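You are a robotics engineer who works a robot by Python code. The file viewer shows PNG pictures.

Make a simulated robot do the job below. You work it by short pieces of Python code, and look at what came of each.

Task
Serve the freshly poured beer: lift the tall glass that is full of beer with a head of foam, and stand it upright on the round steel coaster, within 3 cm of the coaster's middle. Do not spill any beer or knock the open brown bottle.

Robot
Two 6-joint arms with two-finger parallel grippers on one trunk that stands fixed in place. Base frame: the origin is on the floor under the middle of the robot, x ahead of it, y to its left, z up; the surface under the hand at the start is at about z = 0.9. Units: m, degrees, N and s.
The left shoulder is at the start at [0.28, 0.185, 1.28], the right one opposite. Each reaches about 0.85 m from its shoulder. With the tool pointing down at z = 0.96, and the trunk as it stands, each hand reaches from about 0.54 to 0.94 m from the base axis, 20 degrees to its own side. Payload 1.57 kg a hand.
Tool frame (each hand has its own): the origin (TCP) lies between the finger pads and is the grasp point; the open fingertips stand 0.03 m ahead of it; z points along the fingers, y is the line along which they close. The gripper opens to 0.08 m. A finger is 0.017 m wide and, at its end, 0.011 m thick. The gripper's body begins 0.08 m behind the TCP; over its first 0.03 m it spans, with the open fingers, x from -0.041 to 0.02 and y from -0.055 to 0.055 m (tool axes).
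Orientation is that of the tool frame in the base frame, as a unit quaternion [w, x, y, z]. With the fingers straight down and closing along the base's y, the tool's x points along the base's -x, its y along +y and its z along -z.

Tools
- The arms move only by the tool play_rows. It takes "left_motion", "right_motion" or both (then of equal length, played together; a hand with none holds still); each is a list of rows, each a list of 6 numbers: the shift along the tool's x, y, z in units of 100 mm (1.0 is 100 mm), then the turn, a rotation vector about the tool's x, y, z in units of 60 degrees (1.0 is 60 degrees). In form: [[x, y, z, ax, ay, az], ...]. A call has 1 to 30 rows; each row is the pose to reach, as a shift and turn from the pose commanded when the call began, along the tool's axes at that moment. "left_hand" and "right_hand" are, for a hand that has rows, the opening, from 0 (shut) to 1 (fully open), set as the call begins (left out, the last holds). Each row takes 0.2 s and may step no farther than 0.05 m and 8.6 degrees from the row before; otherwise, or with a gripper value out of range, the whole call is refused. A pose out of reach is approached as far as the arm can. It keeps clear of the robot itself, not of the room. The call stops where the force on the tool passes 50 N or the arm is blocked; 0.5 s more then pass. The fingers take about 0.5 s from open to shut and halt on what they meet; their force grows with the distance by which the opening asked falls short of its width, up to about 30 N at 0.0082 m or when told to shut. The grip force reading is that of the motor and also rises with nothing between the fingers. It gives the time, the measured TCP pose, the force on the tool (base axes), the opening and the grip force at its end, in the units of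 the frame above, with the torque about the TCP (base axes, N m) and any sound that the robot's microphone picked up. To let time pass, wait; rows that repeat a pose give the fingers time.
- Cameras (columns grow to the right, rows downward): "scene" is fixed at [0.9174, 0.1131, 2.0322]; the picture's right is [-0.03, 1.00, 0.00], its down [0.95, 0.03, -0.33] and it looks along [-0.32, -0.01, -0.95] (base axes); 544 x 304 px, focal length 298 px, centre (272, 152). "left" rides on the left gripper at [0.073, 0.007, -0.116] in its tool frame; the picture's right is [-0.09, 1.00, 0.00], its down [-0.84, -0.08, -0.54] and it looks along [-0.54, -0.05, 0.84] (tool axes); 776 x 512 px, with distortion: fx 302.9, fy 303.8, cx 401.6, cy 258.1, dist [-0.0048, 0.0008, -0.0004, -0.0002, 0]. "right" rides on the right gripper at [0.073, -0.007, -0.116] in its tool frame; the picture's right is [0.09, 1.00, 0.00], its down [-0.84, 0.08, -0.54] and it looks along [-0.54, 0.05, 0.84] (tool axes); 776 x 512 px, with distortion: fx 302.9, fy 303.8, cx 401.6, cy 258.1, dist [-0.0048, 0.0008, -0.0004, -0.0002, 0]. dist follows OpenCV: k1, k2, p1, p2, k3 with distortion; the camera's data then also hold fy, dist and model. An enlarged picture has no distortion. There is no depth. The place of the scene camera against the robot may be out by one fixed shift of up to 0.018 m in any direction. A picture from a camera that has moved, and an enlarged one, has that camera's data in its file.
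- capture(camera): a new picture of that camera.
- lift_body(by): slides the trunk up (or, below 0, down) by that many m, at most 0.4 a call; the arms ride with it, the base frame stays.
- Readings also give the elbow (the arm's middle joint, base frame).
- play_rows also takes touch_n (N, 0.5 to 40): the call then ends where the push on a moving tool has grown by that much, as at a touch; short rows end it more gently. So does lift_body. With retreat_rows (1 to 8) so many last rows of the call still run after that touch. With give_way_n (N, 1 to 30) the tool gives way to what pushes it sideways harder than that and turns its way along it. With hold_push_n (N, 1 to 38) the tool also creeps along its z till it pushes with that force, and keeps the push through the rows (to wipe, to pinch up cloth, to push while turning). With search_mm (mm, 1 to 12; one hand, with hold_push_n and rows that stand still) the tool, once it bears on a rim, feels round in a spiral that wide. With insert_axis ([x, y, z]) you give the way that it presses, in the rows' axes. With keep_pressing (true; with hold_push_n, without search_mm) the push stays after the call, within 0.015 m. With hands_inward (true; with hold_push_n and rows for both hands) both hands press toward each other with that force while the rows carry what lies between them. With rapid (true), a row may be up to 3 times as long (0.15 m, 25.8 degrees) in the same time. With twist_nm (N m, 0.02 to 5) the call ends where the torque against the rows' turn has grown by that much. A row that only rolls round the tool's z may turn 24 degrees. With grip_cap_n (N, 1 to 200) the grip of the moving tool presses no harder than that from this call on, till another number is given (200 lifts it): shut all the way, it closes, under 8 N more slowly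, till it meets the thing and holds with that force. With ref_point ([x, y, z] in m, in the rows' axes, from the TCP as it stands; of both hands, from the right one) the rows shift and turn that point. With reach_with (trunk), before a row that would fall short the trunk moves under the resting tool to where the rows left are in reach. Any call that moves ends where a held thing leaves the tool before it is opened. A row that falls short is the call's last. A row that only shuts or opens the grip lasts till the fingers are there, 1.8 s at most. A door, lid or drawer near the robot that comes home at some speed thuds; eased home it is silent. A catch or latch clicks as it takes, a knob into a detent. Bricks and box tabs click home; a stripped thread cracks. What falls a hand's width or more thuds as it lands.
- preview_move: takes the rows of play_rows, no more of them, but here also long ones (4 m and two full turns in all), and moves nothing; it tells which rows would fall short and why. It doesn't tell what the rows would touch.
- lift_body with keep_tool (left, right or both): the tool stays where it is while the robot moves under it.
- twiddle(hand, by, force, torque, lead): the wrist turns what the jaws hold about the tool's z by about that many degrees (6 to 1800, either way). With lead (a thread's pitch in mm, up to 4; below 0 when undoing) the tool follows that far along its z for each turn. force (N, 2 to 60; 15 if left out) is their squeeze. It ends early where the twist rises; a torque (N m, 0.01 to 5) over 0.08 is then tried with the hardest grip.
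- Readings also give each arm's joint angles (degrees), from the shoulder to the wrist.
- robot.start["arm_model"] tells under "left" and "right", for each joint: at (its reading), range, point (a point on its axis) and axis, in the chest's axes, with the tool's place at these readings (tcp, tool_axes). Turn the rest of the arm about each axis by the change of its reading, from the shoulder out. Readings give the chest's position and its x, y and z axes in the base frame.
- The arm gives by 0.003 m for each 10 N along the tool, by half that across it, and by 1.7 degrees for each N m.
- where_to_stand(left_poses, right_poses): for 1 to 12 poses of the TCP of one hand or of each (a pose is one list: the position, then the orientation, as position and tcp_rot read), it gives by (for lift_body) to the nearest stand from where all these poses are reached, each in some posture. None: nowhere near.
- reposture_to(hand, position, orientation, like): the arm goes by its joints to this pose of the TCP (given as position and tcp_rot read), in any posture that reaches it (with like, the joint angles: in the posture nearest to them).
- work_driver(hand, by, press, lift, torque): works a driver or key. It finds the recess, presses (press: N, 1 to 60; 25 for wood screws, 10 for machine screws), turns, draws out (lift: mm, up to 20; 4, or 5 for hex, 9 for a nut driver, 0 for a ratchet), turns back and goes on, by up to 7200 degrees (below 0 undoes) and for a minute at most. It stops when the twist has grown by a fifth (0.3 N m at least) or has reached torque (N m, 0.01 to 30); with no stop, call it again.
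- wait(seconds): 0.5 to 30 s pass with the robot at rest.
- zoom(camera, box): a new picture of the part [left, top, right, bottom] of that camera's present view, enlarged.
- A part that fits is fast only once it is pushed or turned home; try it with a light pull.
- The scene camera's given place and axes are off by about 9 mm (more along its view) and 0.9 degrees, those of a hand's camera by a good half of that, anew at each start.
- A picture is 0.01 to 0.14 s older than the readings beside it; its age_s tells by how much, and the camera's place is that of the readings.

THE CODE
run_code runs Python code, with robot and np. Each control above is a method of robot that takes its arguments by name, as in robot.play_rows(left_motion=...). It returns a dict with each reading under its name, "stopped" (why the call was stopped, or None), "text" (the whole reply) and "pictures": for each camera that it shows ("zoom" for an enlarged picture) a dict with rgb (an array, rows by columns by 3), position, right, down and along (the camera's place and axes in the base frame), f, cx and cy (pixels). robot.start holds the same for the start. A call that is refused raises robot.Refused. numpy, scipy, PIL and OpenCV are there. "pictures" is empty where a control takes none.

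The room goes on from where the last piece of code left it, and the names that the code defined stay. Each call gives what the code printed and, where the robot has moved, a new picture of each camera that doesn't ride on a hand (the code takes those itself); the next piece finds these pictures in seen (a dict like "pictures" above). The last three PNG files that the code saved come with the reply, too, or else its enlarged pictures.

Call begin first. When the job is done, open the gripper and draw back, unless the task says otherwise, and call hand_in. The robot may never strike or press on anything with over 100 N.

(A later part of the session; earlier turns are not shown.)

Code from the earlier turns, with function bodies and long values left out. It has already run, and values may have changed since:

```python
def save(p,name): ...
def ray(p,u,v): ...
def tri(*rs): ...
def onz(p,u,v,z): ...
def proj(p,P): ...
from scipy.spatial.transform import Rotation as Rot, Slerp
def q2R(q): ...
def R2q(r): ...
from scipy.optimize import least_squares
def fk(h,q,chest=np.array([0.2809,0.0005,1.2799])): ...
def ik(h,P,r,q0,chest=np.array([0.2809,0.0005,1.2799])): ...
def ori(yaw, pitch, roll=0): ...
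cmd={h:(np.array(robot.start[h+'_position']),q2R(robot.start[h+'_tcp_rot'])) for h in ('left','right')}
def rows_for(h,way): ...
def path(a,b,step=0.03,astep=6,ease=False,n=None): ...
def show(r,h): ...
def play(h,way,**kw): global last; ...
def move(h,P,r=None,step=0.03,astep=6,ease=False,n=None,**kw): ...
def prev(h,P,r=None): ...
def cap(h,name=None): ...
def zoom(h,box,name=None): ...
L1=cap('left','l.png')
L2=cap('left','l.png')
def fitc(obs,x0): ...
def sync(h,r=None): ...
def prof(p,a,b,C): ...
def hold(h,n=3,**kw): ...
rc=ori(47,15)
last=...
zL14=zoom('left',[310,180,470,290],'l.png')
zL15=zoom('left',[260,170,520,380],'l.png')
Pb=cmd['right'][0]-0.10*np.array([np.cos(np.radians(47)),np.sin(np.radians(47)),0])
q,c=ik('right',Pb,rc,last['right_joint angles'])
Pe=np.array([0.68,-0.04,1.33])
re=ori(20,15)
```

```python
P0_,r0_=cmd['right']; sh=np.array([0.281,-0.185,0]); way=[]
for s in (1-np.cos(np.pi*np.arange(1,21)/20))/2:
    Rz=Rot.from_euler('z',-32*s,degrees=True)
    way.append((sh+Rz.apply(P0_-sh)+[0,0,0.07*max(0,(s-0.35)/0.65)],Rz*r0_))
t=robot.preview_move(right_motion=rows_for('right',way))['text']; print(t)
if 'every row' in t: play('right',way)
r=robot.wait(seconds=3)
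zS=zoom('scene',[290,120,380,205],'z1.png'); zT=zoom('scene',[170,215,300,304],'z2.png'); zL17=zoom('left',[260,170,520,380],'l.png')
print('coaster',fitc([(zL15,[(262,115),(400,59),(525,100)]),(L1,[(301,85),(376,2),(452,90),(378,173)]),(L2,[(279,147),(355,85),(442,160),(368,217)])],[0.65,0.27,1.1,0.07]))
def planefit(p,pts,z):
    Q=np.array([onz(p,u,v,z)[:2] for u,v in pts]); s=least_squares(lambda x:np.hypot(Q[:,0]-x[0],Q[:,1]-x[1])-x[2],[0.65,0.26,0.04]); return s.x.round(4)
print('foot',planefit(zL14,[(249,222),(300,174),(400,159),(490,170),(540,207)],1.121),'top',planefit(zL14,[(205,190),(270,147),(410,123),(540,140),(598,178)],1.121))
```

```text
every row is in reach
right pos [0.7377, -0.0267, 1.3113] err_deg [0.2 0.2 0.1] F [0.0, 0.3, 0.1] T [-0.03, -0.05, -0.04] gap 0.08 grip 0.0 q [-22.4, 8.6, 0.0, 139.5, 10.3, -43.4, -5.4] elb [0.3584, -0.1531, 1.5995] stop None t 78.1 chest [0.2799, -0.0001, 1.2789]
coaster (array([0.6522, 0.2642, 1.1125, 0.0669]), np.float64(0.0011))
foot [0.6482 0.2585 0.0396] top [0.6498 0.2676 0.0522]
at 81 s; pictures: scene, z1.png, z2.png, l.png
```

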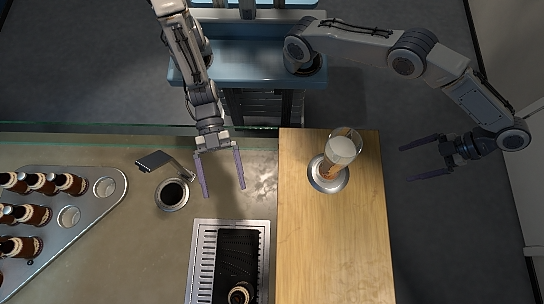

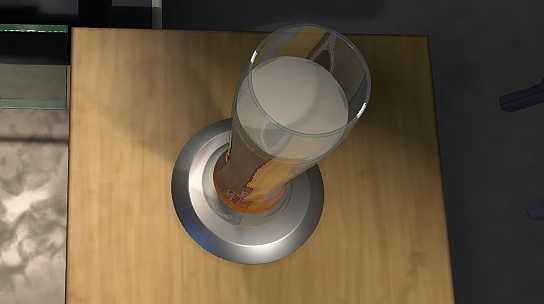

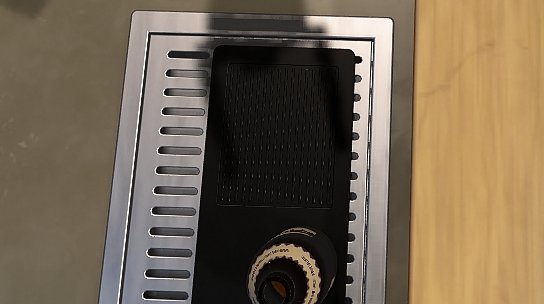

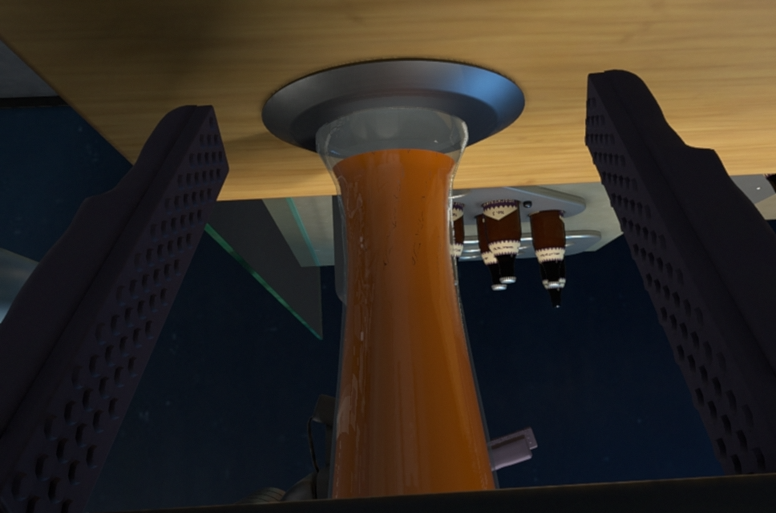

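Request:
hand_in()

```text
Handed in.
```

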